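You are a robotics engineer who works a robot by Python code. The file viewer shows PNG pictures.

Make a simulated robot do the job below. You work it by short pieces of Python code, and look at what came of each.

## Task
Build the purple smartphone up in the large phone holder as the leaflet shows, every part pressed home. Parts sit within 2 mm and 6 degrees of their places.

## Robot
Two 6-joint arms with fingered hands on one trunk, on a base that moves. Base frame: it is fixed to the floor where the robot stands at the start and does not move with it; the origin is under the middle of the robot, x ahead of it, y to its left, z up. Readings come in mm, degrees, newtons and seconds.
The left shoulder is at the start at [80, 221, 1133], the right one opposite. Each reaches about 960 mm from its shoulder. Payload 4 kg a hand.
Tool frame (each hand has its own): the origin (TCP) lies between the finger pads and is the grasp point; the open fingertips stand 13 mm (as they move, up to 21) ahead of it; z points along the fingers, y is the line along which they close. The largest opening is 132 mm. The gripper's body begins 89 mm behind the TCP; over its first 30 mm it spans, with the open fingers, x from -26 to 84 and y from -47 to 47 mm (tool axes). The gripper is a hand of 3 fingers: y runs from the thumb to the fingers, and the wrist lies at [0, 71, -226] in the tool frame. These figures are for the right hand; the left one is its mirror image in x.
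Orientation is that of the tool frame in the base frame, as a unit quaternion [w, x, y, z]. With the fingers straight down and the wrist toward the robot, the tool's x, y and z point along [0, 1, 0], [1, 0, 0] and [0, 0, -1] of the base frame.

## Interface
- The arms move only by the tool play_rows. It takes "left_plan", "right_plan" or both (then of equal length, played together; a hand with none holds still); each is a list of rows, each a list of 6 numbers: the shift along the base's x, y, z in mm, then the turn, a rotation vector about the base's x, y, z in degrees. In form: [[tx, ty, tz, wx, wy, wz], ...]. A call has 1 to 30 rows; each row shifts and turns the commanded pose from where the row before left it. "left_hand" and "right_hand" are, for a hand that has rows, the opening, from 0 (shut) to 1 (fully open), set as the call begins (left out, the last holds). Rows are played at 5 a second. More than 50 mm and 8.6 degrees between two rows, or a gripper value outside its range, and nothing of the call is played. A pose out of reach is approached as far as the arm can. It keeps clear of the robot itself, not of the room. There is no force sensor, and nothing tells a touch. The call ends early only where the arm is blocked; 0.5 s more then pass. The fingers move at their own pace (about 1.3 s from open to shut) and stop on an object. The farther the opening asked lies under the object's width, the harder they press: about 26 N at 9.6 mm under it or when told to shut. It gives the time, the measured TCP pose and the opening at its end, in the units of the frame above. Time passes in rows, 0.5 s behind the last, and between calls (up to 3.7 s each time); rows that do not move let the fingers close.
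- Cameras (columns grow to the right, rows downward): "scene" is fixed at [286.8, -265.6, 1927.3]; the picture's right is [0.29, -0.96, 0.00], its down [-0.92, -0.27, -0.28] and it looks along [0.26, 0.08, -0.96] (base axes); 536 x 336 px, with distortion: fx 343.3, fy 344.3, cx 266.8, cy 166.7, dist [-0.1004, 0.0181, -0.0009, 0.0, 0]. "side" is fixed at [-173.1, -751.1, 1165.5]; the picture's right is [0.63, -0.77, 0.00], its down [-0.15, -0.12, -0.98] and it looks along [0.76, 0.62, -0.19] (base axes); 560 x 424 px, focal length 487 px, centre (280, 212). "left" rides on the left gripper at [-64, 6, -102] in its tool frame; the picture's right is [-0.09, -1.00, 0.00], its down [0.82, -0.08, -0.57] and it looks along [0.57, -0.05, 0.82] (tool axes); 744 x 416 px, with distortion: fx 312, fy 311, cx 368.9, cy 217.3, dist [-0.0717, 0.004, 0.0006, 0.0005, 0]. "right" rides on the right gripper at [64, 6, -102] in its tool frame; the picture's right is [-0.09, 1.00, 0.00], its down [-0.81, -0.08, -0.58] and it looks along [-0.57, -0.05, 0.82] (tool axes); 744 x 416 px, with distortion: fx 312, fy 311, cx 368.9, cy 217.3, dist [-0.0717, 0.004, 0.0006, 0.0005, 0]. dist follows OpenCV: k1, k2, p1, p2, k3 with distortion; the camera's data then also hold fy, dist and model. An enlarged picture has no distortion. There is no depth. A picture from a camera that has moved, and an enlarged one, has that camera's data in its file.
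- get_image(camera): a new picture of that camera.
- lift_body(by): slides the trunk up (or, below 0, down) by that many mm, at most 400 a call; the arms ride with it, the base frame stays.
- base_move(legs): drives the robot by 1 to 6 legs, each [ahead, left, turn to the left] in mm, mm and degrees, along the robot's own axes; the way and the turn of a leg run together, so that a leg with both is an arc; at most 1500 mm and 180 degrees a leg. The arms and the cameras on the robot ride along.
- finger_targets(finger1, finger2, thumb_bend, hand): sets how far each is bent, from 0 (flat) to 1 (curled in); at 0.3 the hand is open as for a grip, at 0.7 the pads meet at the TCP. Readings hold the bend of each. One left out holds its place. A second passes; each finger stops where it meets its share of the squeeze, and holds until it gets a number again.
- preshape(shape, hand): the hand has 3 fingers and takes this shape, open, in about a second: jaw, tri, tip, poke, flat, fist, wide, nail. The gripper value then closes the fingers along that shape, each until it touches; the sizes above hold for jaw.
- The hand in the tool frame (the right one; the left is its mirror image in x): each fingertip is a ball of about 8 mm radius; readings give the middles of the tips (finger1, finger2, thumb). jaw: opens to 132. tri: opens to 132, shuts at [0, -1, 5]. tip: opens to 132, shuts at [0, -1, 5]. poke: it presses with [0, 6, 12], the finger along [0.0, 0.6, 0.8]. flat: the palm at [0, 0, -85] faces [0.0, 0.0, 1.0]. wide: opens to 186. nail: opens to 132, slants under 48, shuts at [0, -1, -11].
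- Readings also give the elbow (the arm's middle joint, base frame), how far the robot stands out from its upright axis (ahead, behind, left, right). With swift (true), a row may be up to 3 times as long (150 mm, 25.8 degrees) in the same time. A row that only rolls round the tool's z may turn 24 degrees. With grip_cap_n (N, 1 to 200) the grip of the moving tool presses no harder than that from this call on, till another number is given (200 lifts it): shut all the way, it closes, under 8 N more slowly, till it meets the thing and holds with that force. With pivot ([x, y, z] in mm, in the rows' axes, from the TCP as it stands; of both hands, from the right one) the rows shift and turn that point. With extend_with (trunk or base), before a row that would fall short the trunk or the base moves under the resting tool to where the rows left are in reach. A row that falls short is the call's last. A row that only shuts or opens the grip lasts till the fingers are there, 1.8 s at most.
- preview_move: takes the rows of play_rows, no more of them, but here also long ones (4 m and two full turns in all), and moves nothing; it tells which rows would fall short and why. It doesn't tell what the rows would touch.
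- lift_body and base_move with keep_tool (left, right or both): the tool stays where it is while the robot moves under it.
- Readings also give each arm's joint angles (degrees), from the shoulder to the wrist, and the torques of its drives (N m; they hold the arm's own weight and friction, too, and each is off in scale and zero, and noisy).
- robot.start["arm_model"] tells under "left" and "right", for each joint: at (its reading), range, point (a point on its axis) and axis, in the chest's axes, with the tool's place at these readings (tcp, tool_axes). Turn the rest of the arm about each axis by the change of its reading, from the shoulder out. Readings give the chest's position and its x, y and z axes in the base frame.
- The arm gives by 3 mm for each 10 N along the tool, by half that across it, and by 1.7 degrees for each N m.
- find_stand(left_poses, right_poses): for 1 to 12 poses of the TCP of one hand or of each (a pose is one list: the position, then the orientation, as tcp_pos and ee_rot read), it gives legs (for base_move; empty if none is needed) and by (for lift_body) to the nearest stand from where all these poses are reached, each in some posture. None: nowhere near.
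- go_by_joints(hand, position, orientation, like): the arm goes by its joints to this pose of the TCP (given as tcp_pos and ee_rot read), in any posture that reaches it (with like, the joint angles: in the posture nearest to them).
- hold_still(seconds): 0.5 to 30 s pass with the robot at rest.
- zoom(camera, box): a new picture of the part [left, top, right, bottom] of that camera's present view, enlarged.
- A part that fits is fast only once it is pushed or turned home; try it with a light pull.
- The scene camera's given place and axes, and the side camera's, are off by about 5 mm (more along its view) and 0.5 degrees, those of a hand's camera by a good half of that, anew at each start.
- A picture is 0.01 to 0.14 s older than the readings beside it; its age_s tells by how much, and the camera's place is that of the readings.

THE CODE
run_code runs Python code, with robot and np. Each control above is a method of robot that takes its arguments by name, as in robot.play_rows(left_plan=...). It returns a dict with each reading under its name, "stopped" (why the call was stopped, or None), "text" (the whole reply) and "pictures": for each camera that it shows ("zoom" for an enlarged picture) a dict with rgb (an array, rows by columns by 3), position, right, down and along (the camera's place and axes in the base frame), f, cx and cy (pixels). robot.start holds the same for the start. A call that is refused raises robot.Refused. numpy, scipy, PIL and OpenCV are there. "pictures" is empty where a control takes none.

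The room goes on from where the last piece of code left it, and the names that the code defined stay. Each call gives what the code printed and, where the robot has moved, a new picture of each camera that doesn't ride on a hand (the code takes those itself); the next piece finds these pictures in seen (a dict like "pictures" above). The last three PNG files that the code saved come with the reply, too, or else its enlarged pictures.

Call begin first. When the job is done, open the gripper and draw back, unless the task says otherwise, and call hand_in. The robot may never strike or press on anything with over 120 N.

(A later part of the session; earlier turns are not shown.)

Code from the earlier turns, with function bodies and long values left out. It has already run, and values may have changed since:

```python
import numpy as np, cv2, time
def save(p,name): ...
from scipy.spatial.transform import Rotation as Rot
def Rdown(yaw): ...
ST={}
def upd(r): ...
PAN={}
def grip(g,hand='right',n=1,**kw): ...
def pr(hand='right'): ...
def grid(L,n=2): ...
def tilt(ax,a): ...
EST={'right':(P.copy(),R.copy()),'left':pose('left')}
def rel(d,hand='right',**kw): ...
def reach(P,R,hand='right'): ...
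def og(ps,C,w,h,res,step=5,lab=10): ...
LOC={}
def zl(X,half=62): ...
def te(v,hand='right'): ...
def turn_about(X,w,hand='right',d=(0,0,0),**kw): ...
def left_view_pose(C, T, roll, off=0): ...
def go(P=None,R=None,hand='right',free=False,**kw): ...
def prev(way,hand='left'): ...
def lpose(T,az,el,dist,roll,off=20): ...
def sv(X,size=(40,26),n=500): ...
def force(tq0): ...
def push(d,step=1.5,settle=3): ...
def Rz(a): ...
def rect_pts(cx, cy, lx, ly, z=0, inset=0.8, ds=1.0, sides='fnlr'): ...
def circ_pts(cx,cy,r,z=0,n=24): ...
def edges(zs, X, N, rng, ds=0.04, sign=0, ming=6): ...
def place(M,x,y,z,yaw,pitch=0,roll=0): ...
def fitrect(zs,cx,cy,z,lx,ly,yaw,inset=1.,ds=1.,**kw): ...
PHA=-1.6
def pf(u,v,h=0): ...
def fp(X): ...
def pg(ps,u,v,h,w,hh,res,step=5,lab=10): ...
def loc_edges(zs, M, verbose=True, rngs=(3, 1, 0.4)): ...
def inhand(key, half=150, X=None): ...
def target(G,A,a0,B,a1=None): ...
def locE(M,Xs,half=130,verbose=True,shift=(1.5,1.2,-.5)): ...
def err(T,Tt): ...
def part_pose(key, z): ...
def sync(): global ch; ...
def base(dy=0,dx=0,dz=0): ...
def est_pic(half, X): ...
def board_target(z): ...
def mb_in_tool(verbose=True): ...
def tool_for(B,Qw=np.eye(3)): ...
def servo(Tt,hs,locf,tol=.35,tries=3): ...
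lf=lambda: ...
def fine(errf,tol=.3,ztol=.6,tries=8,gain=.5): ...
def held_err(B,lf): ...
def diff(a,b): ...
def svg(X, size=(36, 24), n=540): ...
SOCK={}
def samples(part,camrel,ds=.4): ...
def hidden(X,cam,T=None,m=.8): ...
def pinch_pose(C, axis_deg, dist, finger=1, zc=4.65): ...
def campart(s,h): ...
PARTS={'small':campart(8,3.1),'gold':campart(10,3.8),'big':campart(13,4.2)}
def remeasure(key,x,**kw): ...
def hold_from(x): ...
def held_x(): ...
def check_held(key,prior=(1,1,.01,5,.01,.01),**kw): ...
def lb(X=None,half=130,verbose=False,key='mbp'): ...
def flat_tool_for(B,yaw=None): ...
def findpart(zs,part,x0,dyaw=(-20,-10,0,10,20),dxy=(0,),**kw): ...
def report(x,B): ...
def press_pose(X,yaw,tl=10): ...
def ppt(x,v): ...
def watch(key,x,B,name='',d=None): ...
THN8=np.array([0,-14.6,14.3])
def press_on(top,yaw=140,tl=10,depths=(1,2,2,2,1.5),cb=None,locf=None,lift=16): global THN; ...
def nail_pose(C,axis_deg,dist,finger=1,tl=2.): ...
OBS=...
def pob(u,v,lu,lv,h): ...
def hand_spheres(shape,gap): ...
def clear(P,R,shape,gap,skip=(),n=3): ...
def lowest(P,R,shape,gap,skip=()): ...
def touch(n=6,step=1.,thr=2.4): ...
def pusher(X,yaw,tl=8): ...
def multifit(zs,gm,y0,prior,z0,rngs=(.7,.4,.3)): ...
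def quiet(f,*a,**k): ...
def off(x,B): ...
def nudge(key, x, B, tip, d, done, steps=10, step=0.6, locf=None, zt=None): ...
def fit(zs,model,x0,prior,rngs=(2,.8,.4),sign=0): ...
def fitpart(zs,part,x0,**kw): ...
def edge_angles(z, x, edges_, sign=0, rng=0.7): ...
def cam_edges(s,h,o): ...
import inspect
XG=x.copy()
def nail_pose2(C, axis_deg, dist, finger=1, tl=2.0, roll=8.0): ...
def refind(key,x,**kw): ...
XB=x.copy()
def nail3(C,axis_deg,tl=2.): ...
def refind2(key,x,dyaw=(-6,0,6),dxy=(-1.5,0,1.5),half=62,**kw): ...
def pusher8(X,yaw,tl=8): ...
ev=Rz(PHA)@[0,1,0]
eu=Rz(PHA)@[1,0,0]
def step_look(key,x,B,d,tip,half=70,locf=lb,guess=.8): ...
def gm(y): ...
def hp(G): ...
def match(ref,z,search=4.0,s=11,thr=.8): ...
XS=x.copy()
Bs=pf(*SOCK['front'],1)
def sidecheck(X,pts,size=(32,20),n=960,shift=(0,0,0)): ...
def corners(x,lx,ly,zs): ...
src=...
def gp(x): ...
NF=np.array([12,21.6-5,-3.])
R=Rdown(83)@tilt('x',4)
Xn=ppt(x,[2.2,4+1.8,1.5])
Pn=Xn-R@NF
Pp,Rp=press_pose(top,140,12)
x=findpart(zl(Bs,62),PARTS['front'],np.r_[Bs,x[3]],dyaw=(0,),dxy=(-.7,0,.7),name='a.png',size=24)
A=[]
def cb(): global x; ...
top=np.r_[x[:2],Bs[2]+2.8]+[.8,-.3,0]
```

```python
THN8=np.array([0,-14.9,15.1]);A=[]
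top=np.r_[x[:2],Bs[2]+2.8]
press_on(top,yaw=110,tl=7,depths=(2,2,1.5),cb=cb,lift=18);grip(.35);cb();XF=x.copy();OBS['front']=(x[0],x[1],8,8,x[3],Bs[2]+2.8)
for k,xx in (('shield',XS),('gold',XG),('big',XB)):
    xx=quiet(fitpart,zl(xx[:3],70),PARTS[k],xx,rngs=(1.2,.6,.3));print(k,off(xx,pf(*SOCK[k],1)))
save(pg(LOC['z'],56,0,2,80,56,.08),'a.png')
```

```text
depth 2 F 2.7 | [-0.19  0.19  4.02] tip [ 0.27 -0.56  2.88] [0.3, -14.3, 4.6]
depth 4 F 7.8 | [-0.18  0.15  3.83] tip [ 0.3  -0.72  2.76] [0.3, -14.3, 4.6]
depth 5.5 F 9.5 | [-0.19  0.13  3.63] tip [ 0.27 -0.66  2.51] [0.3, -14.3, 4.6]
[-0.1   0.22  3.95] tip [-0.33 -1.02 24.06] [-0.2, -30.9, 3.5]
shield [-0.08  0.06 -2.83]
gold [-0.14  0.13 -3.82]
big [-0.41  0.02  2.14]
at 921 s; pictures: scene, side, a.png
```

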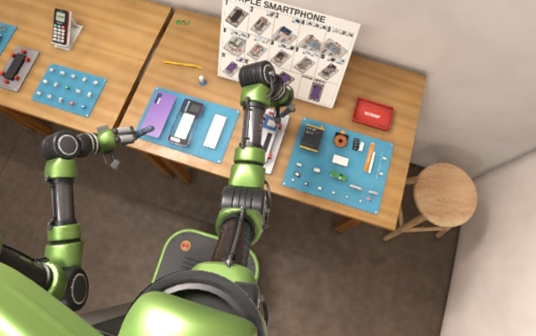

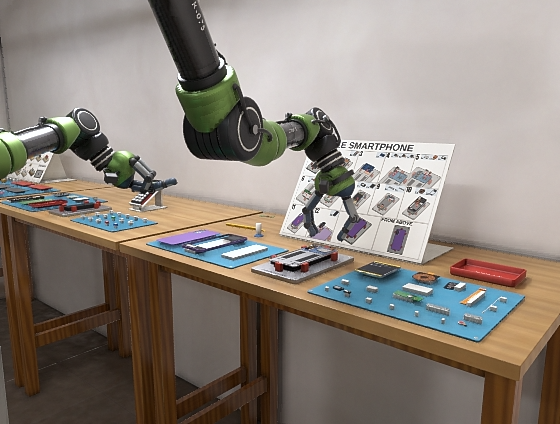

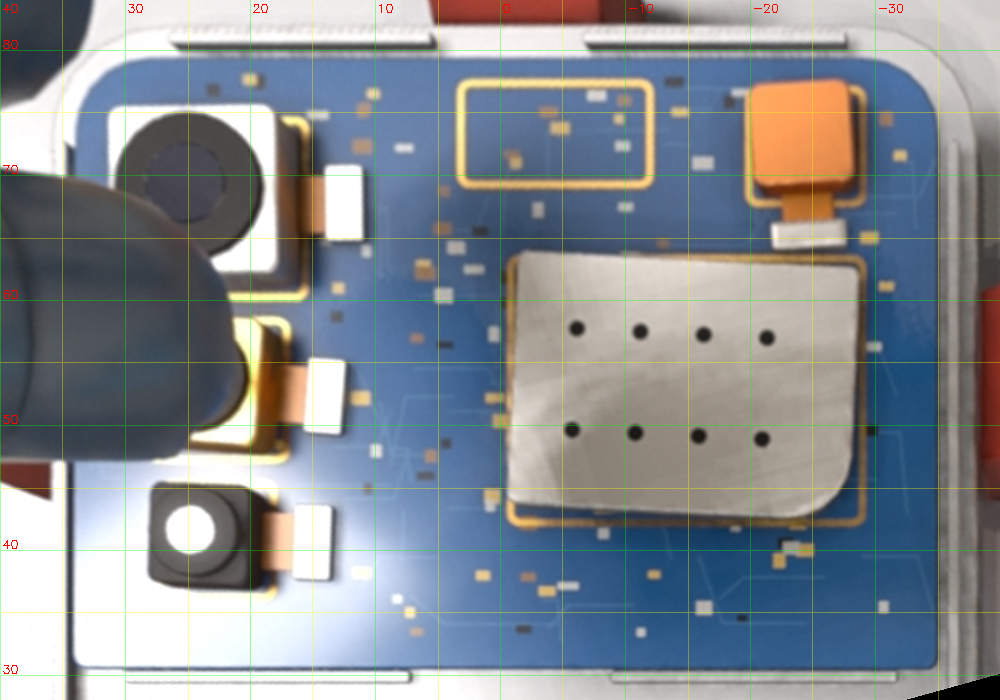

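```python
src=inspect.getsource(hand_spheres) if False else src
src=src.replace("for dx in ((-2,2),(-4.5,0,4.5),(-2,2))[i]","for dx in ((-3.6,0,3.6),(-3.6,0,3.6),(-3,3))[i]").replace("NF=[(y-4.5,-3),","NF=[(y-4.2,-3),").replace("NT=[(-y+3,-1.2)","NT=[(-y+2.3,-1.2)").replace("NT=[(-y-1-2*k,13.4),","NT=[(-y-1-2*k,14.1),")
exec(src)
def npose(C,axis_deg,a,finger=1,tl=4.,roll=0.):
    # C: the middle between the two nail fronts (at the nails' mid height); a: angle between the pinch line and the tool's y
    R=Rdown(axis_deg-a*finger)@tilt('x',tl);R=Rot.from_rotvec(-(Rz(axis_deg)@[1,0,0.])*roll*finger,degrees=True).as_matrix()@R
    return np.array(C,float)-R@[6*finger,-1,-2.1],R
Bs=pf(*SOCK['ear'],1)
for f in (1,-1):
    for roll in (0,4,8):
        Pt,Rt_=npose(Bs+[0,0,1.6],90+PHA,12,f,4,roll);print(f,roll,round(reach(Pt,Rt_)[0]),clear(Pt,Rt_,'nail',5,n=3),clear(Pt,Rt_,'nail',12,n=3))
rel([0,0,15],step=10);go([660,-240,915],Rdown(100),right_hand=.42);upd(robot.preshape(shape='nail',hand='right'));grip(.4)
go([566,-313,885],Rdown(92))
z=est_pic(80,[562,-313,853]);save(og([z],[562,-313,854.9],40,30,.045),'a.png');save(sv([561,-313,852],(36,22),900),'b.png');pr()
```

```text
1 0 10 [(-2.6, 'big', 'f1'), (-1.1, 'cl5', 'f2n'), (-0.4, 'wallT', 'thn')] [(-3.5, 'big', 'f1'), (-1.2, 'cl5', 'f2n'), (-0.5, 'wallT', 'thn')]
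1 4 17 [(-2.7, 'big', 'f1'), (-0.7, 'big_c', 'f1n'), (-0.0, 'cl5', 'f2n')] [(-3.6, 'big', 'f1'), (-0.8, 'big_c', 'f1n'), (-0.4, 'front', 'thn')]
1 8 17 [(-2.9, 'big', 'f1'), (-1.1, 'big_c', 'f1n'), (-0.1, 'board', 'f1n')] [(-3.8, 'big', 'f1'), (-1.2, 'big_c', 'f1n'), (-0.2, 'board', 'f1n')]
-1 0 25 [(-2.4, 'big', 'f2'), (-1.1, 'gold', 'f1'), (-0.6, 'shield', 'f1n')] [(-3.3, 'big', 'f2'), (-2.0, 'gold', 'f1'), (-0.4, 'wallT', 'f2n')]
-1 4 24 [(-2.4, 'big', 'f2'), (-0.6, 'wallT', 'f2n'), (-0.3, 'cl5', 'f2n')] [(-3.3, 'big', 'f2'), (-0.8, 'wallT', 'f2n'), (-0.5, 'gold', 'f1')]
-1 8 22 [(-2.3, 'big', 'f2'), (-1.1, 'wallT', 'f2n'), (-0.3, 'cl5', 'f2n')] [(-3.2, 'big', 'f2'), (-1.2, 'wallT', 'f2n'), (-0.2, 'board', 'f2n')]
[566.3, -312.9, 885.5] 55.0 nail [0.56, 0.57, 0.48] [[12.0, 35.2, -5.6], [-11.8, 33.9, -7.6], [0.7, -35.1, -6.9]]
at 929 s; pictures: scene, side, a.png, b.png
```

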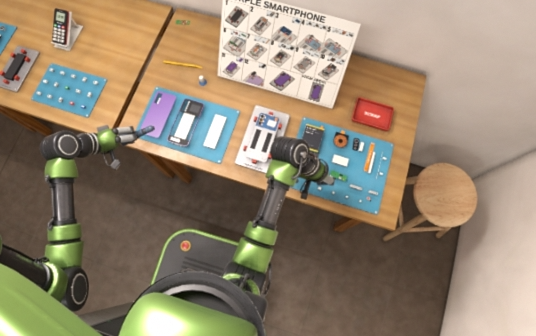

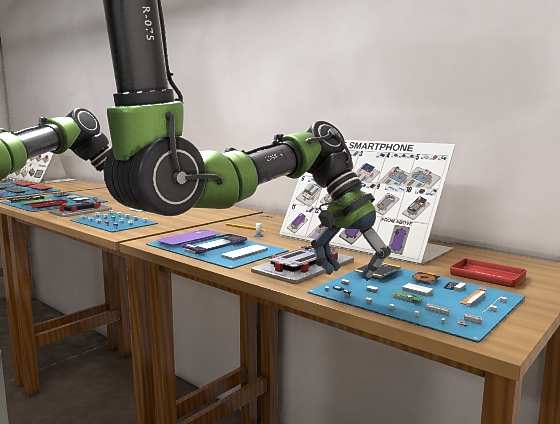

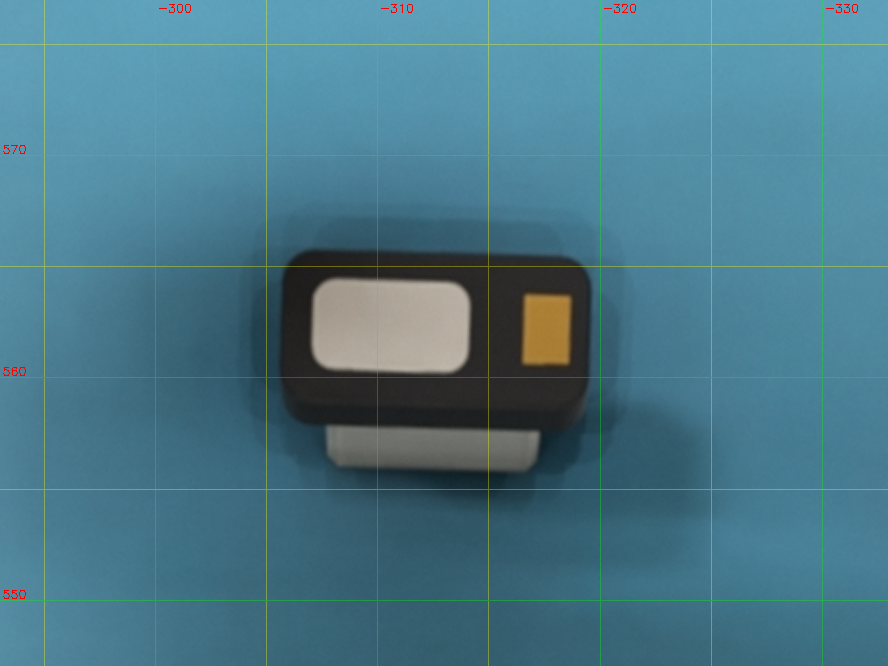

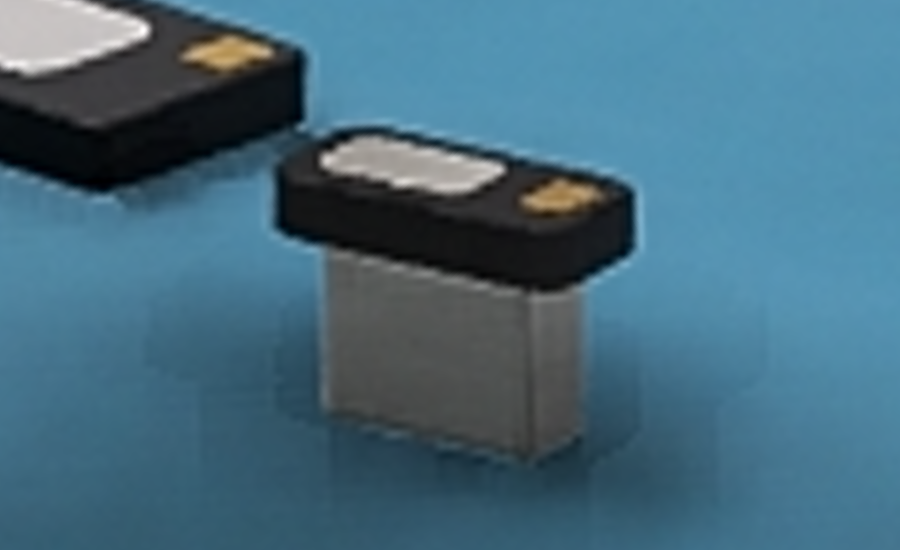

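```python
PARTS['ear']=dict(h=2.5,boxes=[(0,0,7,14,0,2.5,1.8,'fnlr'),(0,2.0,4.15,7.1,2.6,2.6,1.1,'fnlr'),(0,-5.0,3.15,2.1,2.55,2.55,.3,'fnlr')])
xs=findpart(zl([562,-312.5,853],62),PARTS['ear'],[562.2,-312.6,852.3,-1.6],dyaw=(0,),name='',mask=False,size=24);A=[LOC['fitimg']]
OBS['ear']=(xs[0],xs[1],7,14,xs[3],854.8)
def gp(x): return npose(x[:3]+[0,0,1.45],90+x[3],14,-1,tl=2.5,roll=4)
Pp,Rp=gp(xs);print(Pp,clear(Pp,Rp,'nail',13,n=4))
grip(.1,grip_cap_n=3.5)
go(Pp+[0,0,16],Rp,step=5);xs=refind2('ear',xs,dyaw=(0,),mask=False)
Pp,Rp=gp(xs);go(Pp+[0,0,5],Rp,step=3);xs=refind2('ear',xs,dyaw=(0,),dxy=(-.8,0,.8))
Pp,Rp=gp(xs);go(Pp+[0,0,.2],Rp,step=1.5);xs=refind2('ear',xs,dyaw=(0,),dxy=(-.8,0,.8),name='',size=24);A.append(LOC['fitimg']);print('off',gp(xs)[0]-EST['right'][0])
save(grid(A),'a.png');save(sidecheck(xs[:3]+[0,0,3],corners(xs,6.2,13.2,(0,2.5)),size=(44,24)),'b.png');pr()
```

```text
fit [ 562.3  -312.6   852.3    -1.39    0.     -0.  ] (120, 120, 0.023)
[ 556.11 -313.02  852.03] [(3.1, 'ear', 'th'), (6.4, 'p_mot', 'f2'), (12.2, 'spk', 'f2n'), (16.4, 'p_big', 'th')]
fit [ 562.86 -313.23  852.3    -1.38    0.     -0.  ] (120, 120, 0.033)
fit [ 563.33 -312.91  852.3    -1.3     0.     -0.  ] (114, 119, 0.043)
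fit [ 563.7  -313.37  852.3    -1.44    0.     -0.  ] (98, 98, 0.027)
off [ 0.37 -0.45 -0.2 ]
[554.9, -313.1, 852.3] 14.2 nail [0.71, 0.72, 0.51] [[11.9, 14.2, -9.6], [-11.2, 13.7, -11.0], [-0.6, -15.2, -12.0]]
at 935 s; pictures: scene, side, a.png, b.png
```

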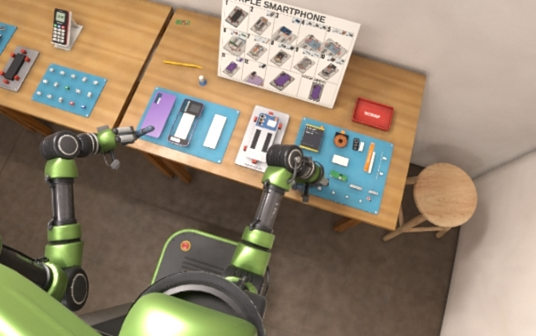

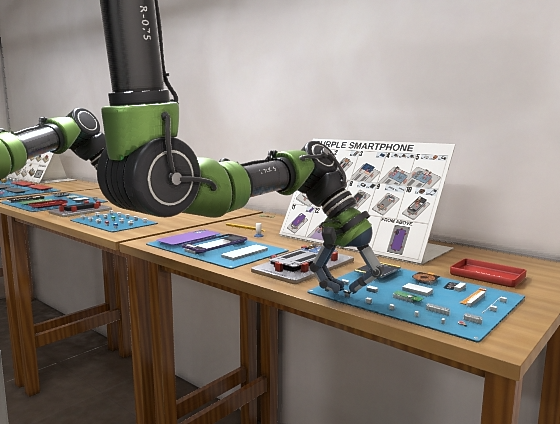

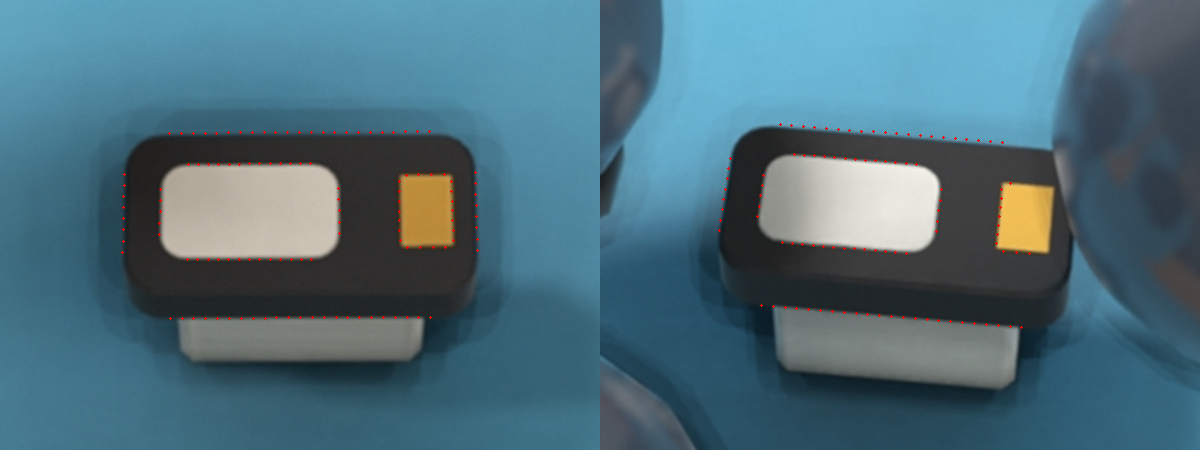

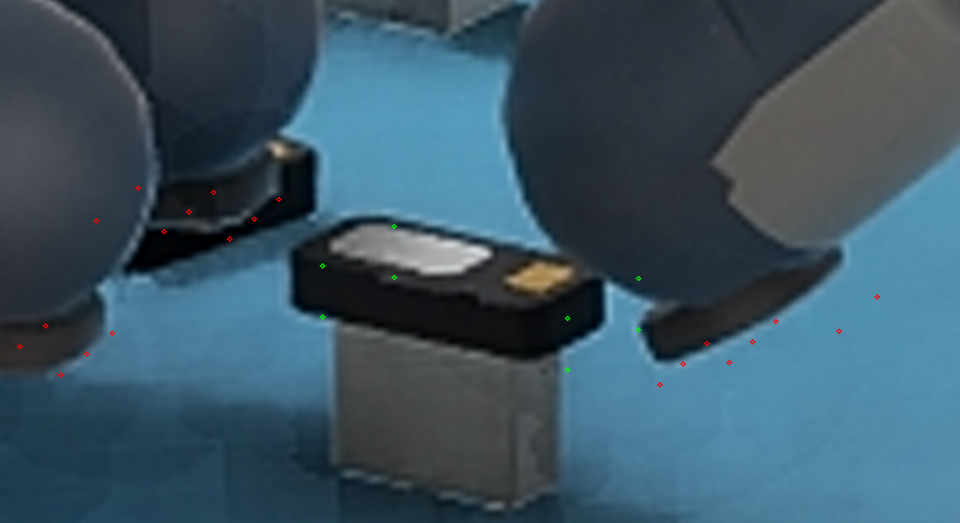

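```python
push([0,-.3,-.8],step=.5);EST['right']=(EST['right'][0]+[0,0,.6],EST['right'][1]);xs=refind2('ear',xs,dyaw=(0,),dxy=(-.8,0,.8));print('off',gp(xs)[0]-EST['right'][0])
B=[sv(xs[:3]+[0,0,3],(40,24),600)]
grip(0.0,grip_cap_n=3.5,n=1);grip(0.,n=3);pr()
xg=refind2('ear',xs,dyaw=(-4,0,4,8),dxy=(-1,0,1),name='',size=24);A=[LOC['fitimg']];hold_from(xg)
rel([0,0,7],step=3.5);pr();x=check_held('ear',prior=(1,1,.5,5,8,8),name='',size=24,rngs=(.8,.5,.3));A.append(LOC['fitimg']);B.append(sv(xs[:3]+[0,0,8],(40,24),600))
save(np.vstack([grid(A),grid(B)]),'a.png')
```

```text
fit [ 564.18 -312.78  852.3    -1.66    0.     -0.  ] (101, 105, 0.023)
off [ 0.85  0.47 -0.  ]
[556.9, -313.5, 851.1] 1.2 nail [0.76, 0.73, 0.57] [[12.4, 6.3, -12.3], [-12.0, 11.1, -10.4], [0.3, -11.6, -11.9]]
fit [ 563.99 -313.46  852.3     9.24    0.     -0.  ] (59, 60, 0.027)
in tool [-6.69 -1.33 -0.72]
[555.0, -314.2, 858.2] 0.9 nail [0.76, 0.73, 0.57] [[12.6, 4.9, -12.0], [-12.4, 10.8, -9.5], [0.3, -11.6, -11.9]]
fit [ 563.73 -313.29  859.35    9.79    2.27   -1.87] (55, 56, 0.017)
in tool [-6.46 -1.12 -0.76]
at 939 s; pictures: scene, side, a.png
```

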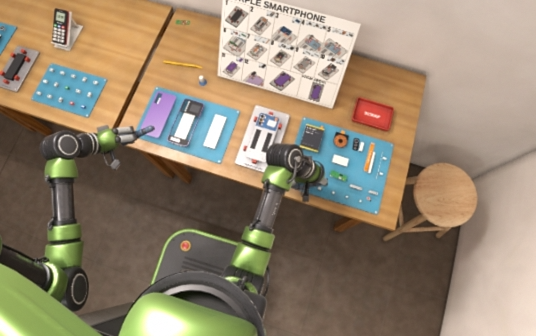

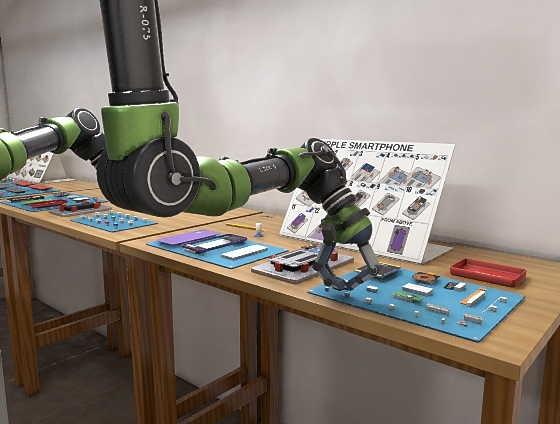

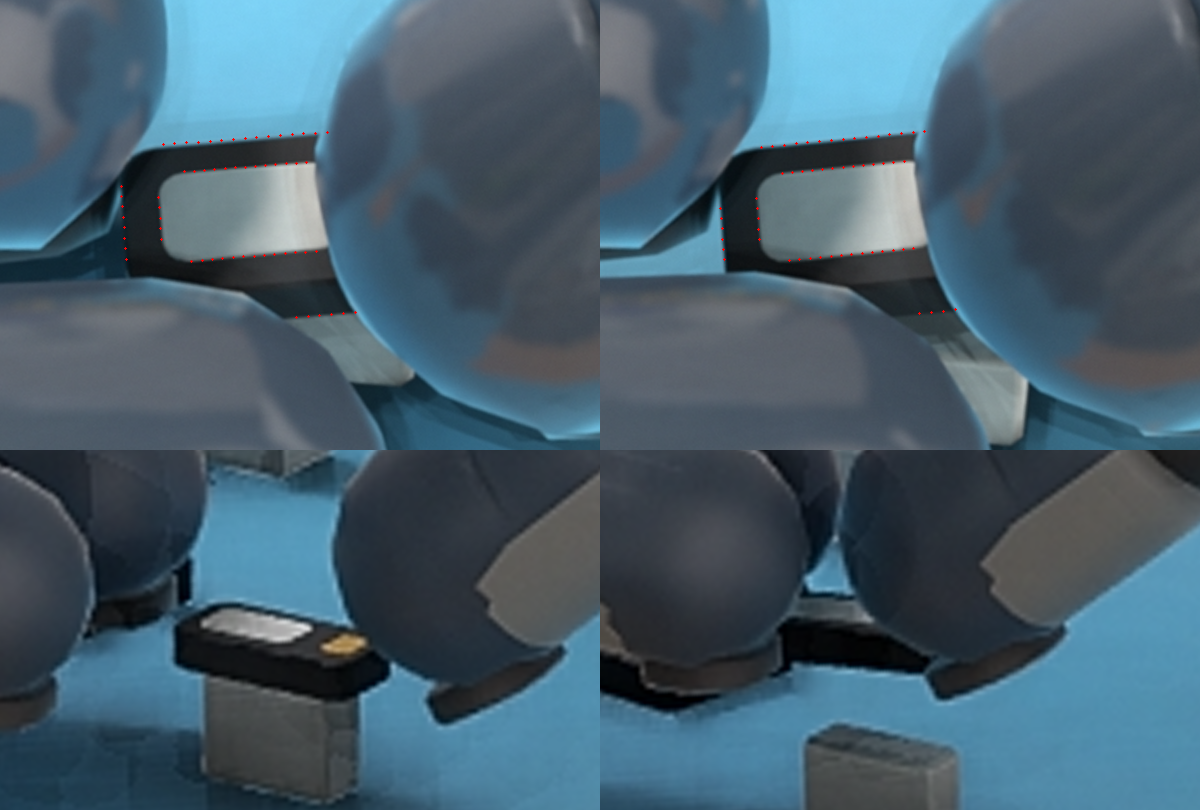

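```python
x=check_held('ear',prior=(1,1,.3,5,1.5,1.5),rngs=(.6,.4,.3))
OBS['big']=pob(67.6,23.1,13,13,5.2);OBS['big_l']=pob(67.6,23.1,9,11.3,6.3);OBS['big_l2']=pob(67.6,23.1,11.3,7,6.3)
Pt,Rt_=flat_tool_for(Bs);print(Pt,reach(Pt,Rt_)[0],reach(Pt+[0,0,20],Rt_)[0],Rot.from_matrix(Rt_@Rdown(90).T).as_rotvec(degrees=True))
for g in (5,10): print(g,lowest(Pt,Rt_,'nail',g),clear(Pt,Rt_,'nail',g,n=5))
rel([0,0,34],step=8);go(Pt+[0,0,18],Rt_,step=15);pr();lb(verbose=True)
x=check_held('ear',prior=(1,1,.3,5,1.5,1.5),name='a.png',size=24,rngs=(.8,.5,.3))
Pt,Rt_=flat_tool_for(Bs);go(Pt+[0,0,5],Rt_,step=3);lb();save(sv(Bs+[0,8,5],(60,30),900),'b.png')
```

```text
fit [ 563.72 -313.3   859.37    9.81    2.33   -1.93] (56, 56, 0.014)
in tool [-6.45 -1.12 -0.78]
[ 739.97 -140.74  866.63] 21.163837511233965 17.887980178976036 [-0.06  1.87  1.24]
5 (1.0, (-0.0, 'cl5', 'f2n')) [(-1.0, 'cl5', 'f2n'), (-0.4, 'board', 'thn'), (-0.2, 'front', 'thn'), (-0.0, 'shield', 'thn'), (0.1, 'gold', 'f1')]
10 (1.0, (-0.0, 'cl5', 'f2n')) [(-1.0, 'cl5', 'f2n'), (-0.7, 'gold', 'f1'), (-0.4, 'board', 'thn'), (-0.2, 'front', 'thn'), (0.2, 'shield', 'thn')]
[738.4, -139.9, 884.7] 0.2 nail [0.76, 0.73, 0.58] [[12.6, 4.9, -12.0], [-12.2, 10.1, -8.7], [0.1, -10.8, -11.3]]
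loc n 66 [-0.39  1.21 -0.26 -0.02 -0.08  0.07] res 0.021
fit [ 745.39 -140.81  885.05   -3.14   -0.31    0.48] (46, 46, 0.012)
in tool [-6.08 -1.73 -0.75]
at 947 s; pictures: scene, side, a.png, b.png
```

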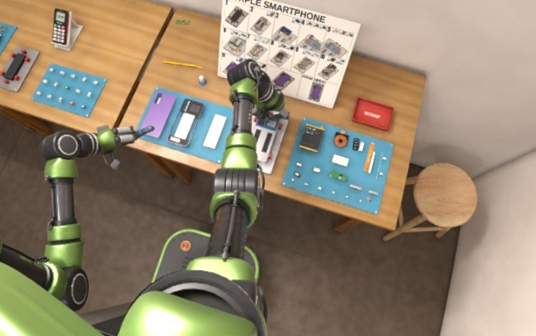

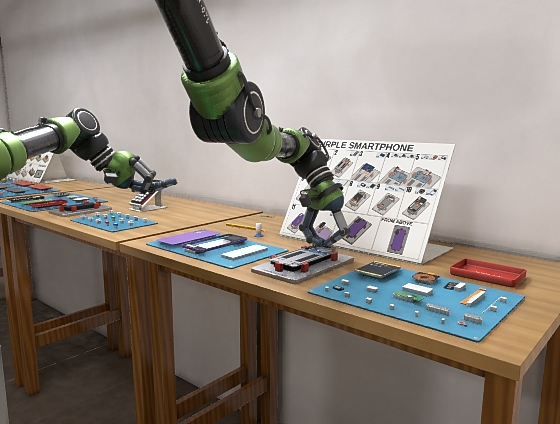

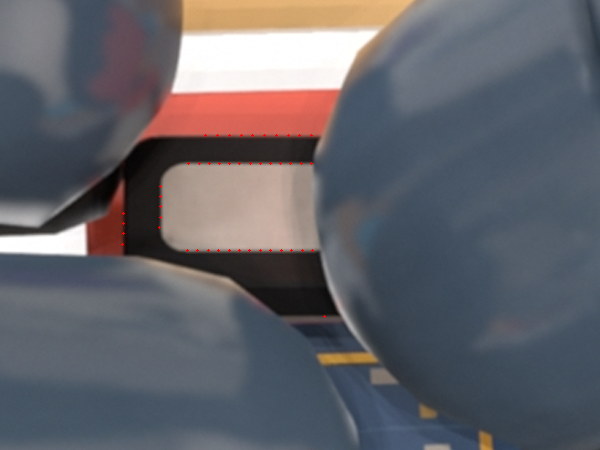

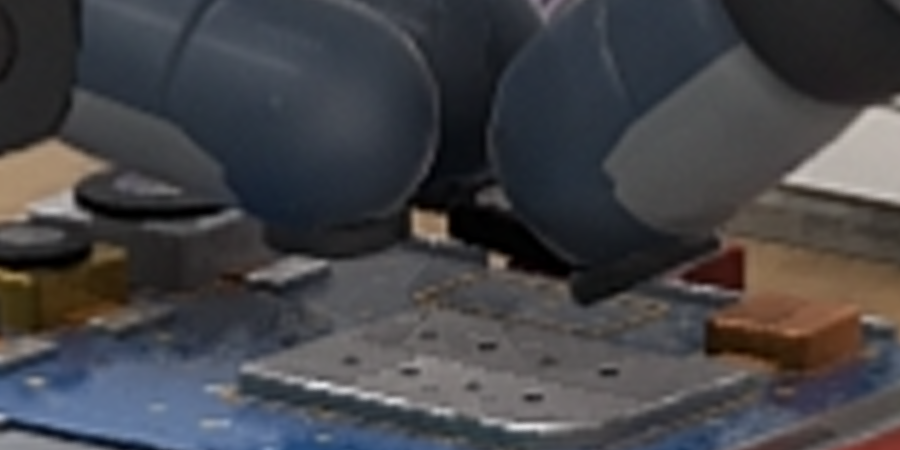

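```python
x=check_held('ear',prior=(1,1,.3,5,1.5,1.5),rngs=(.8,.5,.3))
Pt,Rt_=flat_tool_for(Bs,PHA+1.5);tq=ST['right_joint torques'];go(Pt+[0,0,1.7],Rt_,step=1.5);print(force(tq))
ok=fine(lambda:held_err(Bs+[0,0,1.3],lb),tol=.45,ztol=.5,gain=.6);print(force(tq))
x=check_held('ear',prior=(1,1,.3,5,1.5,1.5),name='',size=26,rngs=(.8,.5,.3));report(x,Bs);A=[LOC['fitimg']];pr()
if ok and abs(x[3]-PHA-1)<2.5:
    grip(.075,n=4);pr();rel([0,0,20],step=4);grip(.25);lb(verbose=True);x=findpart(zl(Bs,62),PARTS['ear'],np.r_[Bs,PHA],dyaw=(-8,0,8),dxy=(-1.2,0,1.2),name='',size=26);report(x,Bs);A.append(LOC['fitimg'])
save(grid(A),'a.png')
```

```text
fit [ 747.34 -142.04  871.37   -4.74   -0.78    0.26] (41, 42, 0.017)
in tool [-6.24 -2.28 -0.79]
0.8296477402382545
  e [-1.24  0.47 -0.55];  e [-0.09 -0.3  -0.73];  e [-0.32  0.32 -0.07]; ok
0.3975230331089254
fit [ 746.86 -141.91  868.56   -0.08    0.41    0.25] (37, 38, 0.009)
in tool [-6.33 -2.16 -0.8 ]
off u,v [ 0.4  -0.17] yaw 1.5
[739.8, -141.2, 867.6] 0.2 nail [0.76, 0.73, 0.58] [[12.6, 4.9, -12.0], [-11.7, 9.5, -10.0], [0.1, -10.8, -11.3]]
[740.0, -141.4, 867.7] 11.0 nail [0.74, 0.71, 0.53] [[12.0, 10.7, -11.6], [-12.0, 15.1, -11.4], [-0.6, -16.6, -11.0]]
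loc n 92 [-0.8  -0.09 -0.62 -0.   -0.1  -0.05] res 0.02
fit [ 747.41 -141.85  867.2     4.55    0.     -0.  ] (100, 120, 0.032)
off u,v [ 0.95 -0.1 ] yaw 6.2
at 954 s; pictures: scene, side, a.png
```

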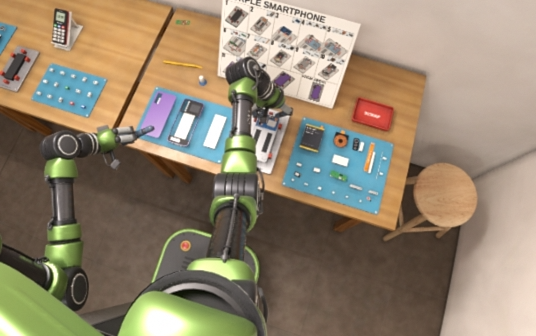

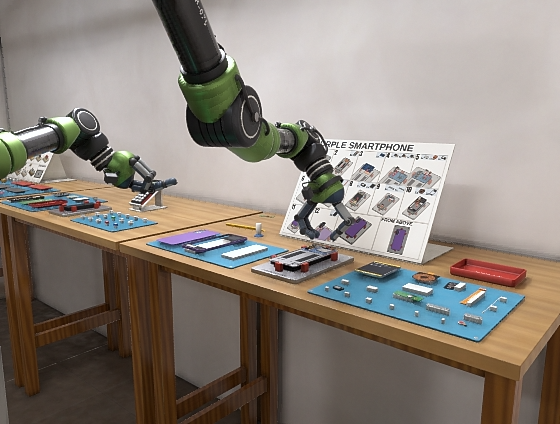

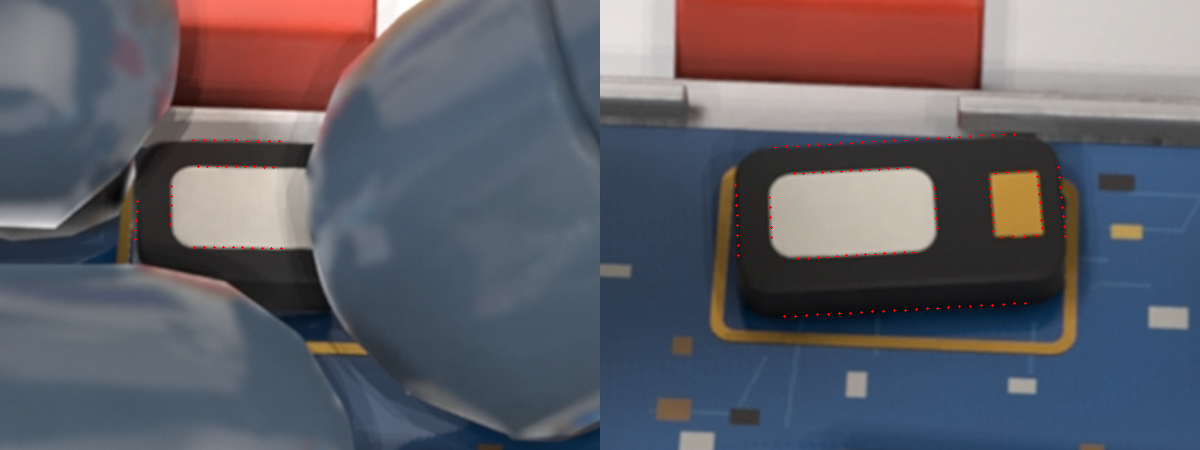

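```python
OBS['ear']=(x[0],x[1],7,14,x[3],Bs[2]+2.5)
rel([0,0,14],step=7);upd(robot.preshape(shape='jaw',hand='right'));grip(.08)
Xs=ppt(x,[3.5+2.8,-6.5,1.25]);Pp,Rp=pusher8(Xs,172,5);print(fp(Xs),reach(Pp,Rp)[0],reach(Pp+[0,0,14],Rp)[0],clear(Pp,Rp,'jaw',10.6,n=5))
go(Pp+[0,0,14],Rp,step=8);lb(verbose=True);go(Pp+[0,0,4],Rp,step=3);lb();push(list(Xs+[0,0,.3]-te(THN8)),step=1);lb(verbose=True);print(fp(te(THN8)))
A=[]
for k in range(7):
    o=off(x,Bs)
    if o[2]<2 or o[0]<-.5: break
    x=step_look('ear',x,Bs,-eu*.6+[0,0,(2.4-fp(te(THN8))[2])*.4],THN8,guess=.3,half=62);A.append(LOC['fitimg'])
save(grid(A[-3:],3),'a.png');save(sv(Bs+[0,0,3],(36,22),700),'b.png')
```

```text
[ 81.72 -10.05   2.25] 11.526230756605685 11.02170745816457 [(-0.6, 'cl5', 'thn'), (0.3, 'wallT', 'thn'), (1.3, 'ear', 'th'), (1.8, 'board', 'thn'), (2.2, 'shield', 'f1n')]
loc n 33 [ 0.77 -1.    1.    0.    0.03 -0.1 ] res 0.02
loc n 30 [-0.05  0.4  -0.23  0.    0.04 -0.04] res 0.043
[81.66 -9.68  2.34]
part [ 1.19 -0.26 -7.5 ] tip-part [ 6.32 -4.92  1.44]
at 966 s; pictures: scene, side, a.png, b.png
```

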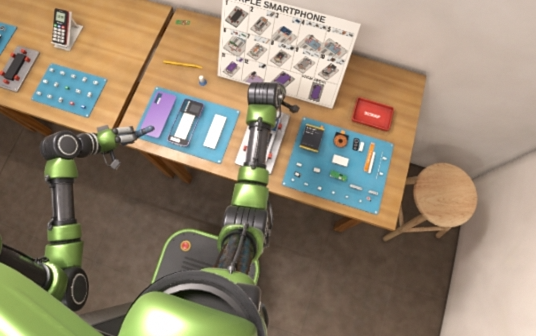

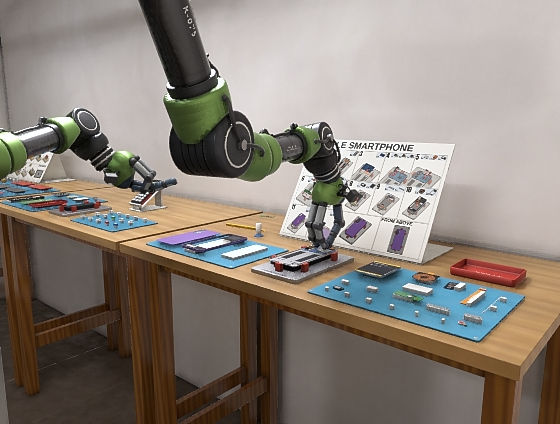

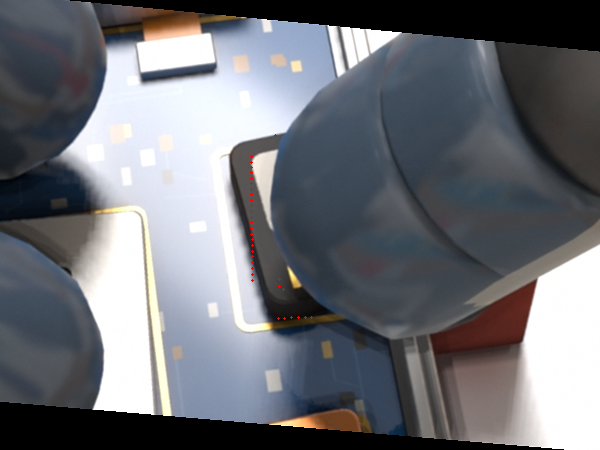

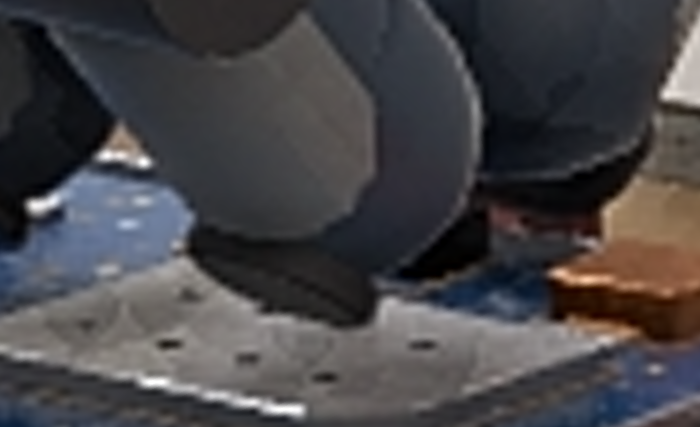

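```python
PARTS['earo']=dict(h=2.5,boxes=[(0,0,7,14,0,2.5,1.8,'nlr')],sign=1)
x=np.array([747.41,-141.85,867.2,4.55,0,0]);A=[]
def step_look2(key,x,B,d,tip,half=62,locf=lb,rngs=(.9,.5,.3),size=30):
    if np.linalg.norm(d)>0: push(list(d),step=.7)
    locf();x=quiet(fitpart,zl(x[:3],half),PARTS[key],x,rngs=rngs,name='',size=size);print('part',off(x,B),'tip-part',Rz(-x[3])@(te(tip)-x[:3]));return x
x=step_look2('earo',x,Bs,np.zeros(3),THN8);A.append(LOC['fitimg'])
for k in range(6):
    o=off(x,Bs)
    if o[2]<2.5 or o[0]<-.4: break
    x=step_look2('earo',x,Bs,-eu*.6+[0,0,(2.4-fp(te(THN8))[2])*.4],THN8);A.append(LOC['fitimg'])
save(grid(A[-3:],3),'a.png');pr()
```

```text
part [0.64 0.04 5.46] tip-part [ 5.57 -6.56  1.45]
part [0.64 0.04 5.48] tip-part [ 5.6  -6.52  1.47]
part [ 0.68 -0.05  5.48] tip-part [ 4.38 -5.74  1.83]
part [0.66 0.03 5.16] tip-part [ 4.36 -6.    0.87]
part [0.7  0.08 5.66] tip-part [ 3.32 -6.42  1.23]
part [0.7  0.08 5.66] tip-part [ 3.25 -6.4   1.08]
Traceback (most recent call last):
  File "code86", line 21, in fitpart
    x,info=fit(zs,lambda y:place(M,*y),x0,prior,rngs)
           ~~~^^^^^^^^^^^^^^^^^^^^^^^^^^^^^^^^^^^^^^^
  File "code118", line 3, in fit
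    def fit(zs,model,x0,prior,rngs=(2,.8,.4),sign=0): return _fit(zs,model,x0,prior,rngs,sign or SIGN[0])
                                                             ~~~~^^^^^^^^^^^^^^^^^^^^^^^^^^^^^^^^^^^^^^^^
  File "code74", line 5, in fit
    M=model(x);off,wh=edges(zs,M[:,:3],M[:,3:],rng,sign=sign);ok=np.isfinite(off)
                      ~~~~~^^^^^^^^^^^^^^^^^^^^^^^^^^^^^^^^^^
  File "code67", line 19, in edges
    I=cv2.remap(z['rgb'].astype(np.float32),uv[...,0].astype(np.float32),uv[...,1].astype(np.float32),cv2.INTER_LINEAR)
cv2.error: OpenCV(4.12.0) /io/opencv/modules/imgproc/src/imgwarp.cpp:1703: error: (-215:Assertion failed) !_map1.empty() in function 'remap'
at 972 s; pictures: scene, side, 2308_zoom.png, 2311_zoom.png, 2312_zoom.png
```

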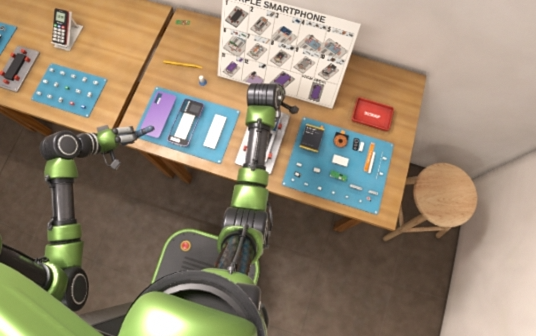

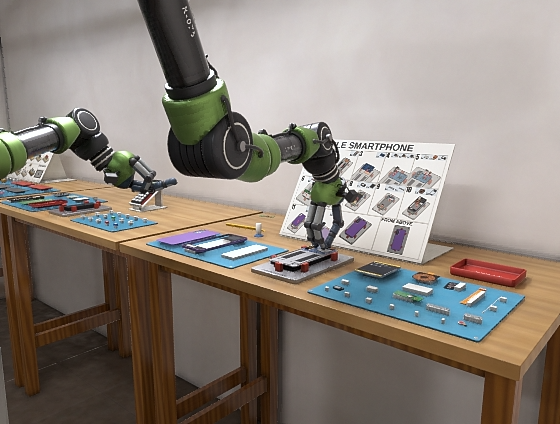

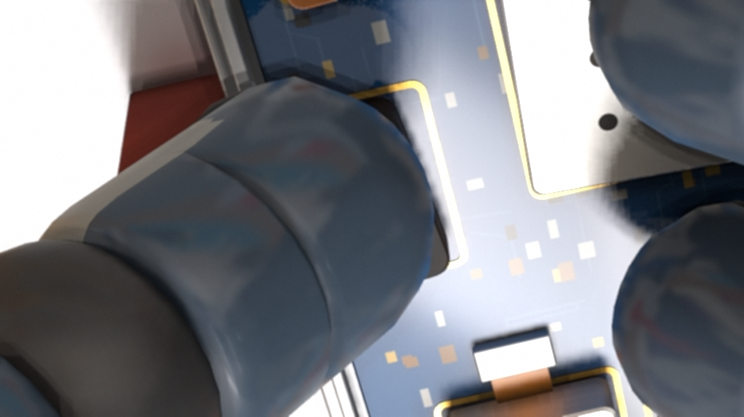

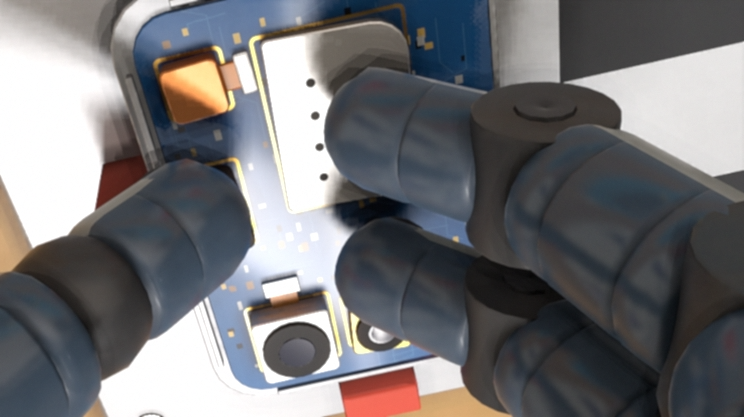

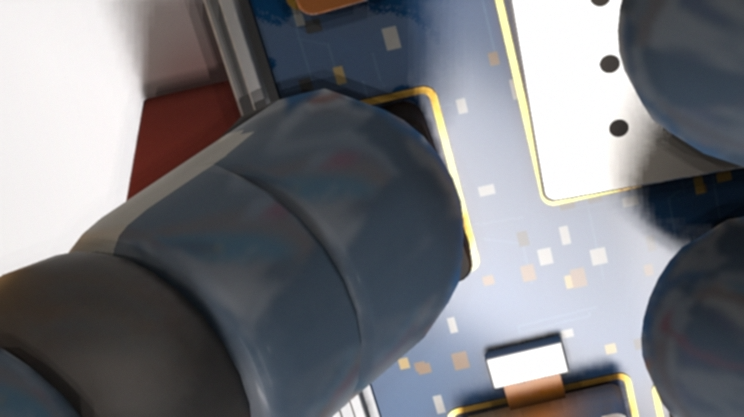

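```python
push(list(eu*1.2+[0,0,1.5]));push([0,0,7],step=2);rel([0,0,10],step=5);go(Bs+[0,0,36],Rdown(110),step=10,right_hand=.3)
lb(verbose=True);x=findpart(zl(Bs,62),PARTS['ear'],np.r_[Bs,PHA],dyaw=(-5,0,5),dxy=(-1,0,1),name='a.png',size=26);report(x,Bs)
```

```text
loc n 86 [-0.25  0.06  0.86  0.02 -0.03 -0.04] res 0.019
fit [ 746.4  -141.6   867.2     2.57    0.      0.  ] (95, 120, 0.034)
off u,v [-0.07  0.12] yaw 4.2
at 978 s; pictures: scene, side, a.png
```

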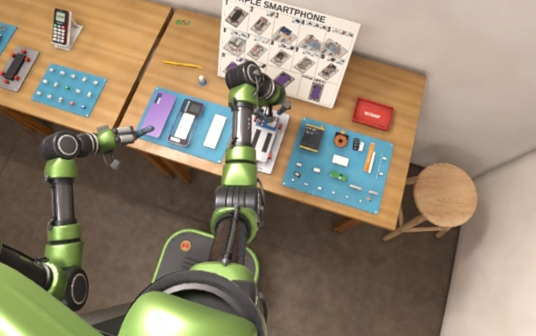

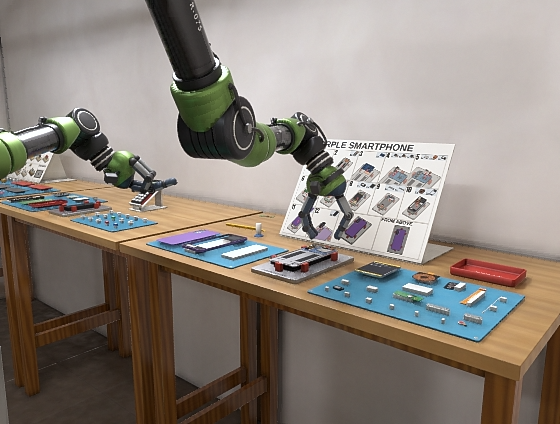

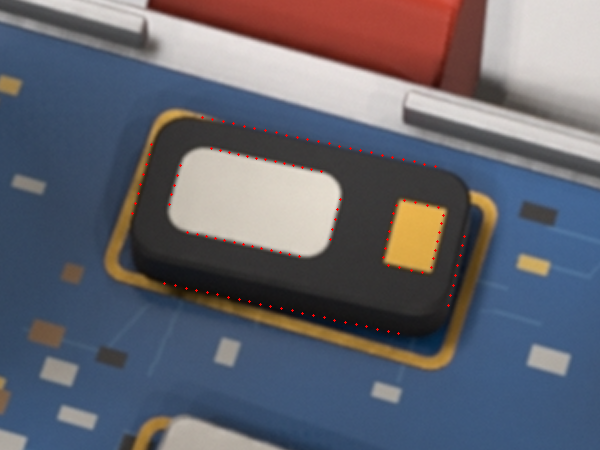

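```python
OBS['ear']=(x[0],x[1],7,14,x[3],Bs[2]+2.5)
top=np.r_[x[:2],Bs[2]+2.55];THN=THN8;Pp,Rp=press_pose(top,110,9);print(clear(Pp,Rp,'jaw',10.6,skip=('ear',)))
press_on(top,yaw=110,tl=9,depths=(2,2,1.5),lift=20);grip(.35)
lb(verbose=True);x=findpart(zl(Bs,62),PARTS['ear'],x,dyaw=(0,),dxy=(-1,0,1),name='a.png',size=26);report(x,Bs);XE=x.copy()
save(PAN[8],'b.png');save(PAN[9],'c.png')
```

```text
[(1.7, 'big_l', 'f2n'), (1.7, 'big_l2', 'f2n'), (1.7, 'gold', 'f1n')]
depth 2 F 4.2 | depth 4 F 7.1 | depth 5.5 F 11.2 | loc n 90 [-0.04 -0.04  0.11  0.04  0.01 -0.07] res 0.019
fit [ 746.53 -141.62  867.2     2.54    0.      0.  ] (95, 120, 0.031)
off u,v [0.06 0.11] yaw 4.1
at 991 s; pictures: scene, side, a.png, b.png, c.png
```

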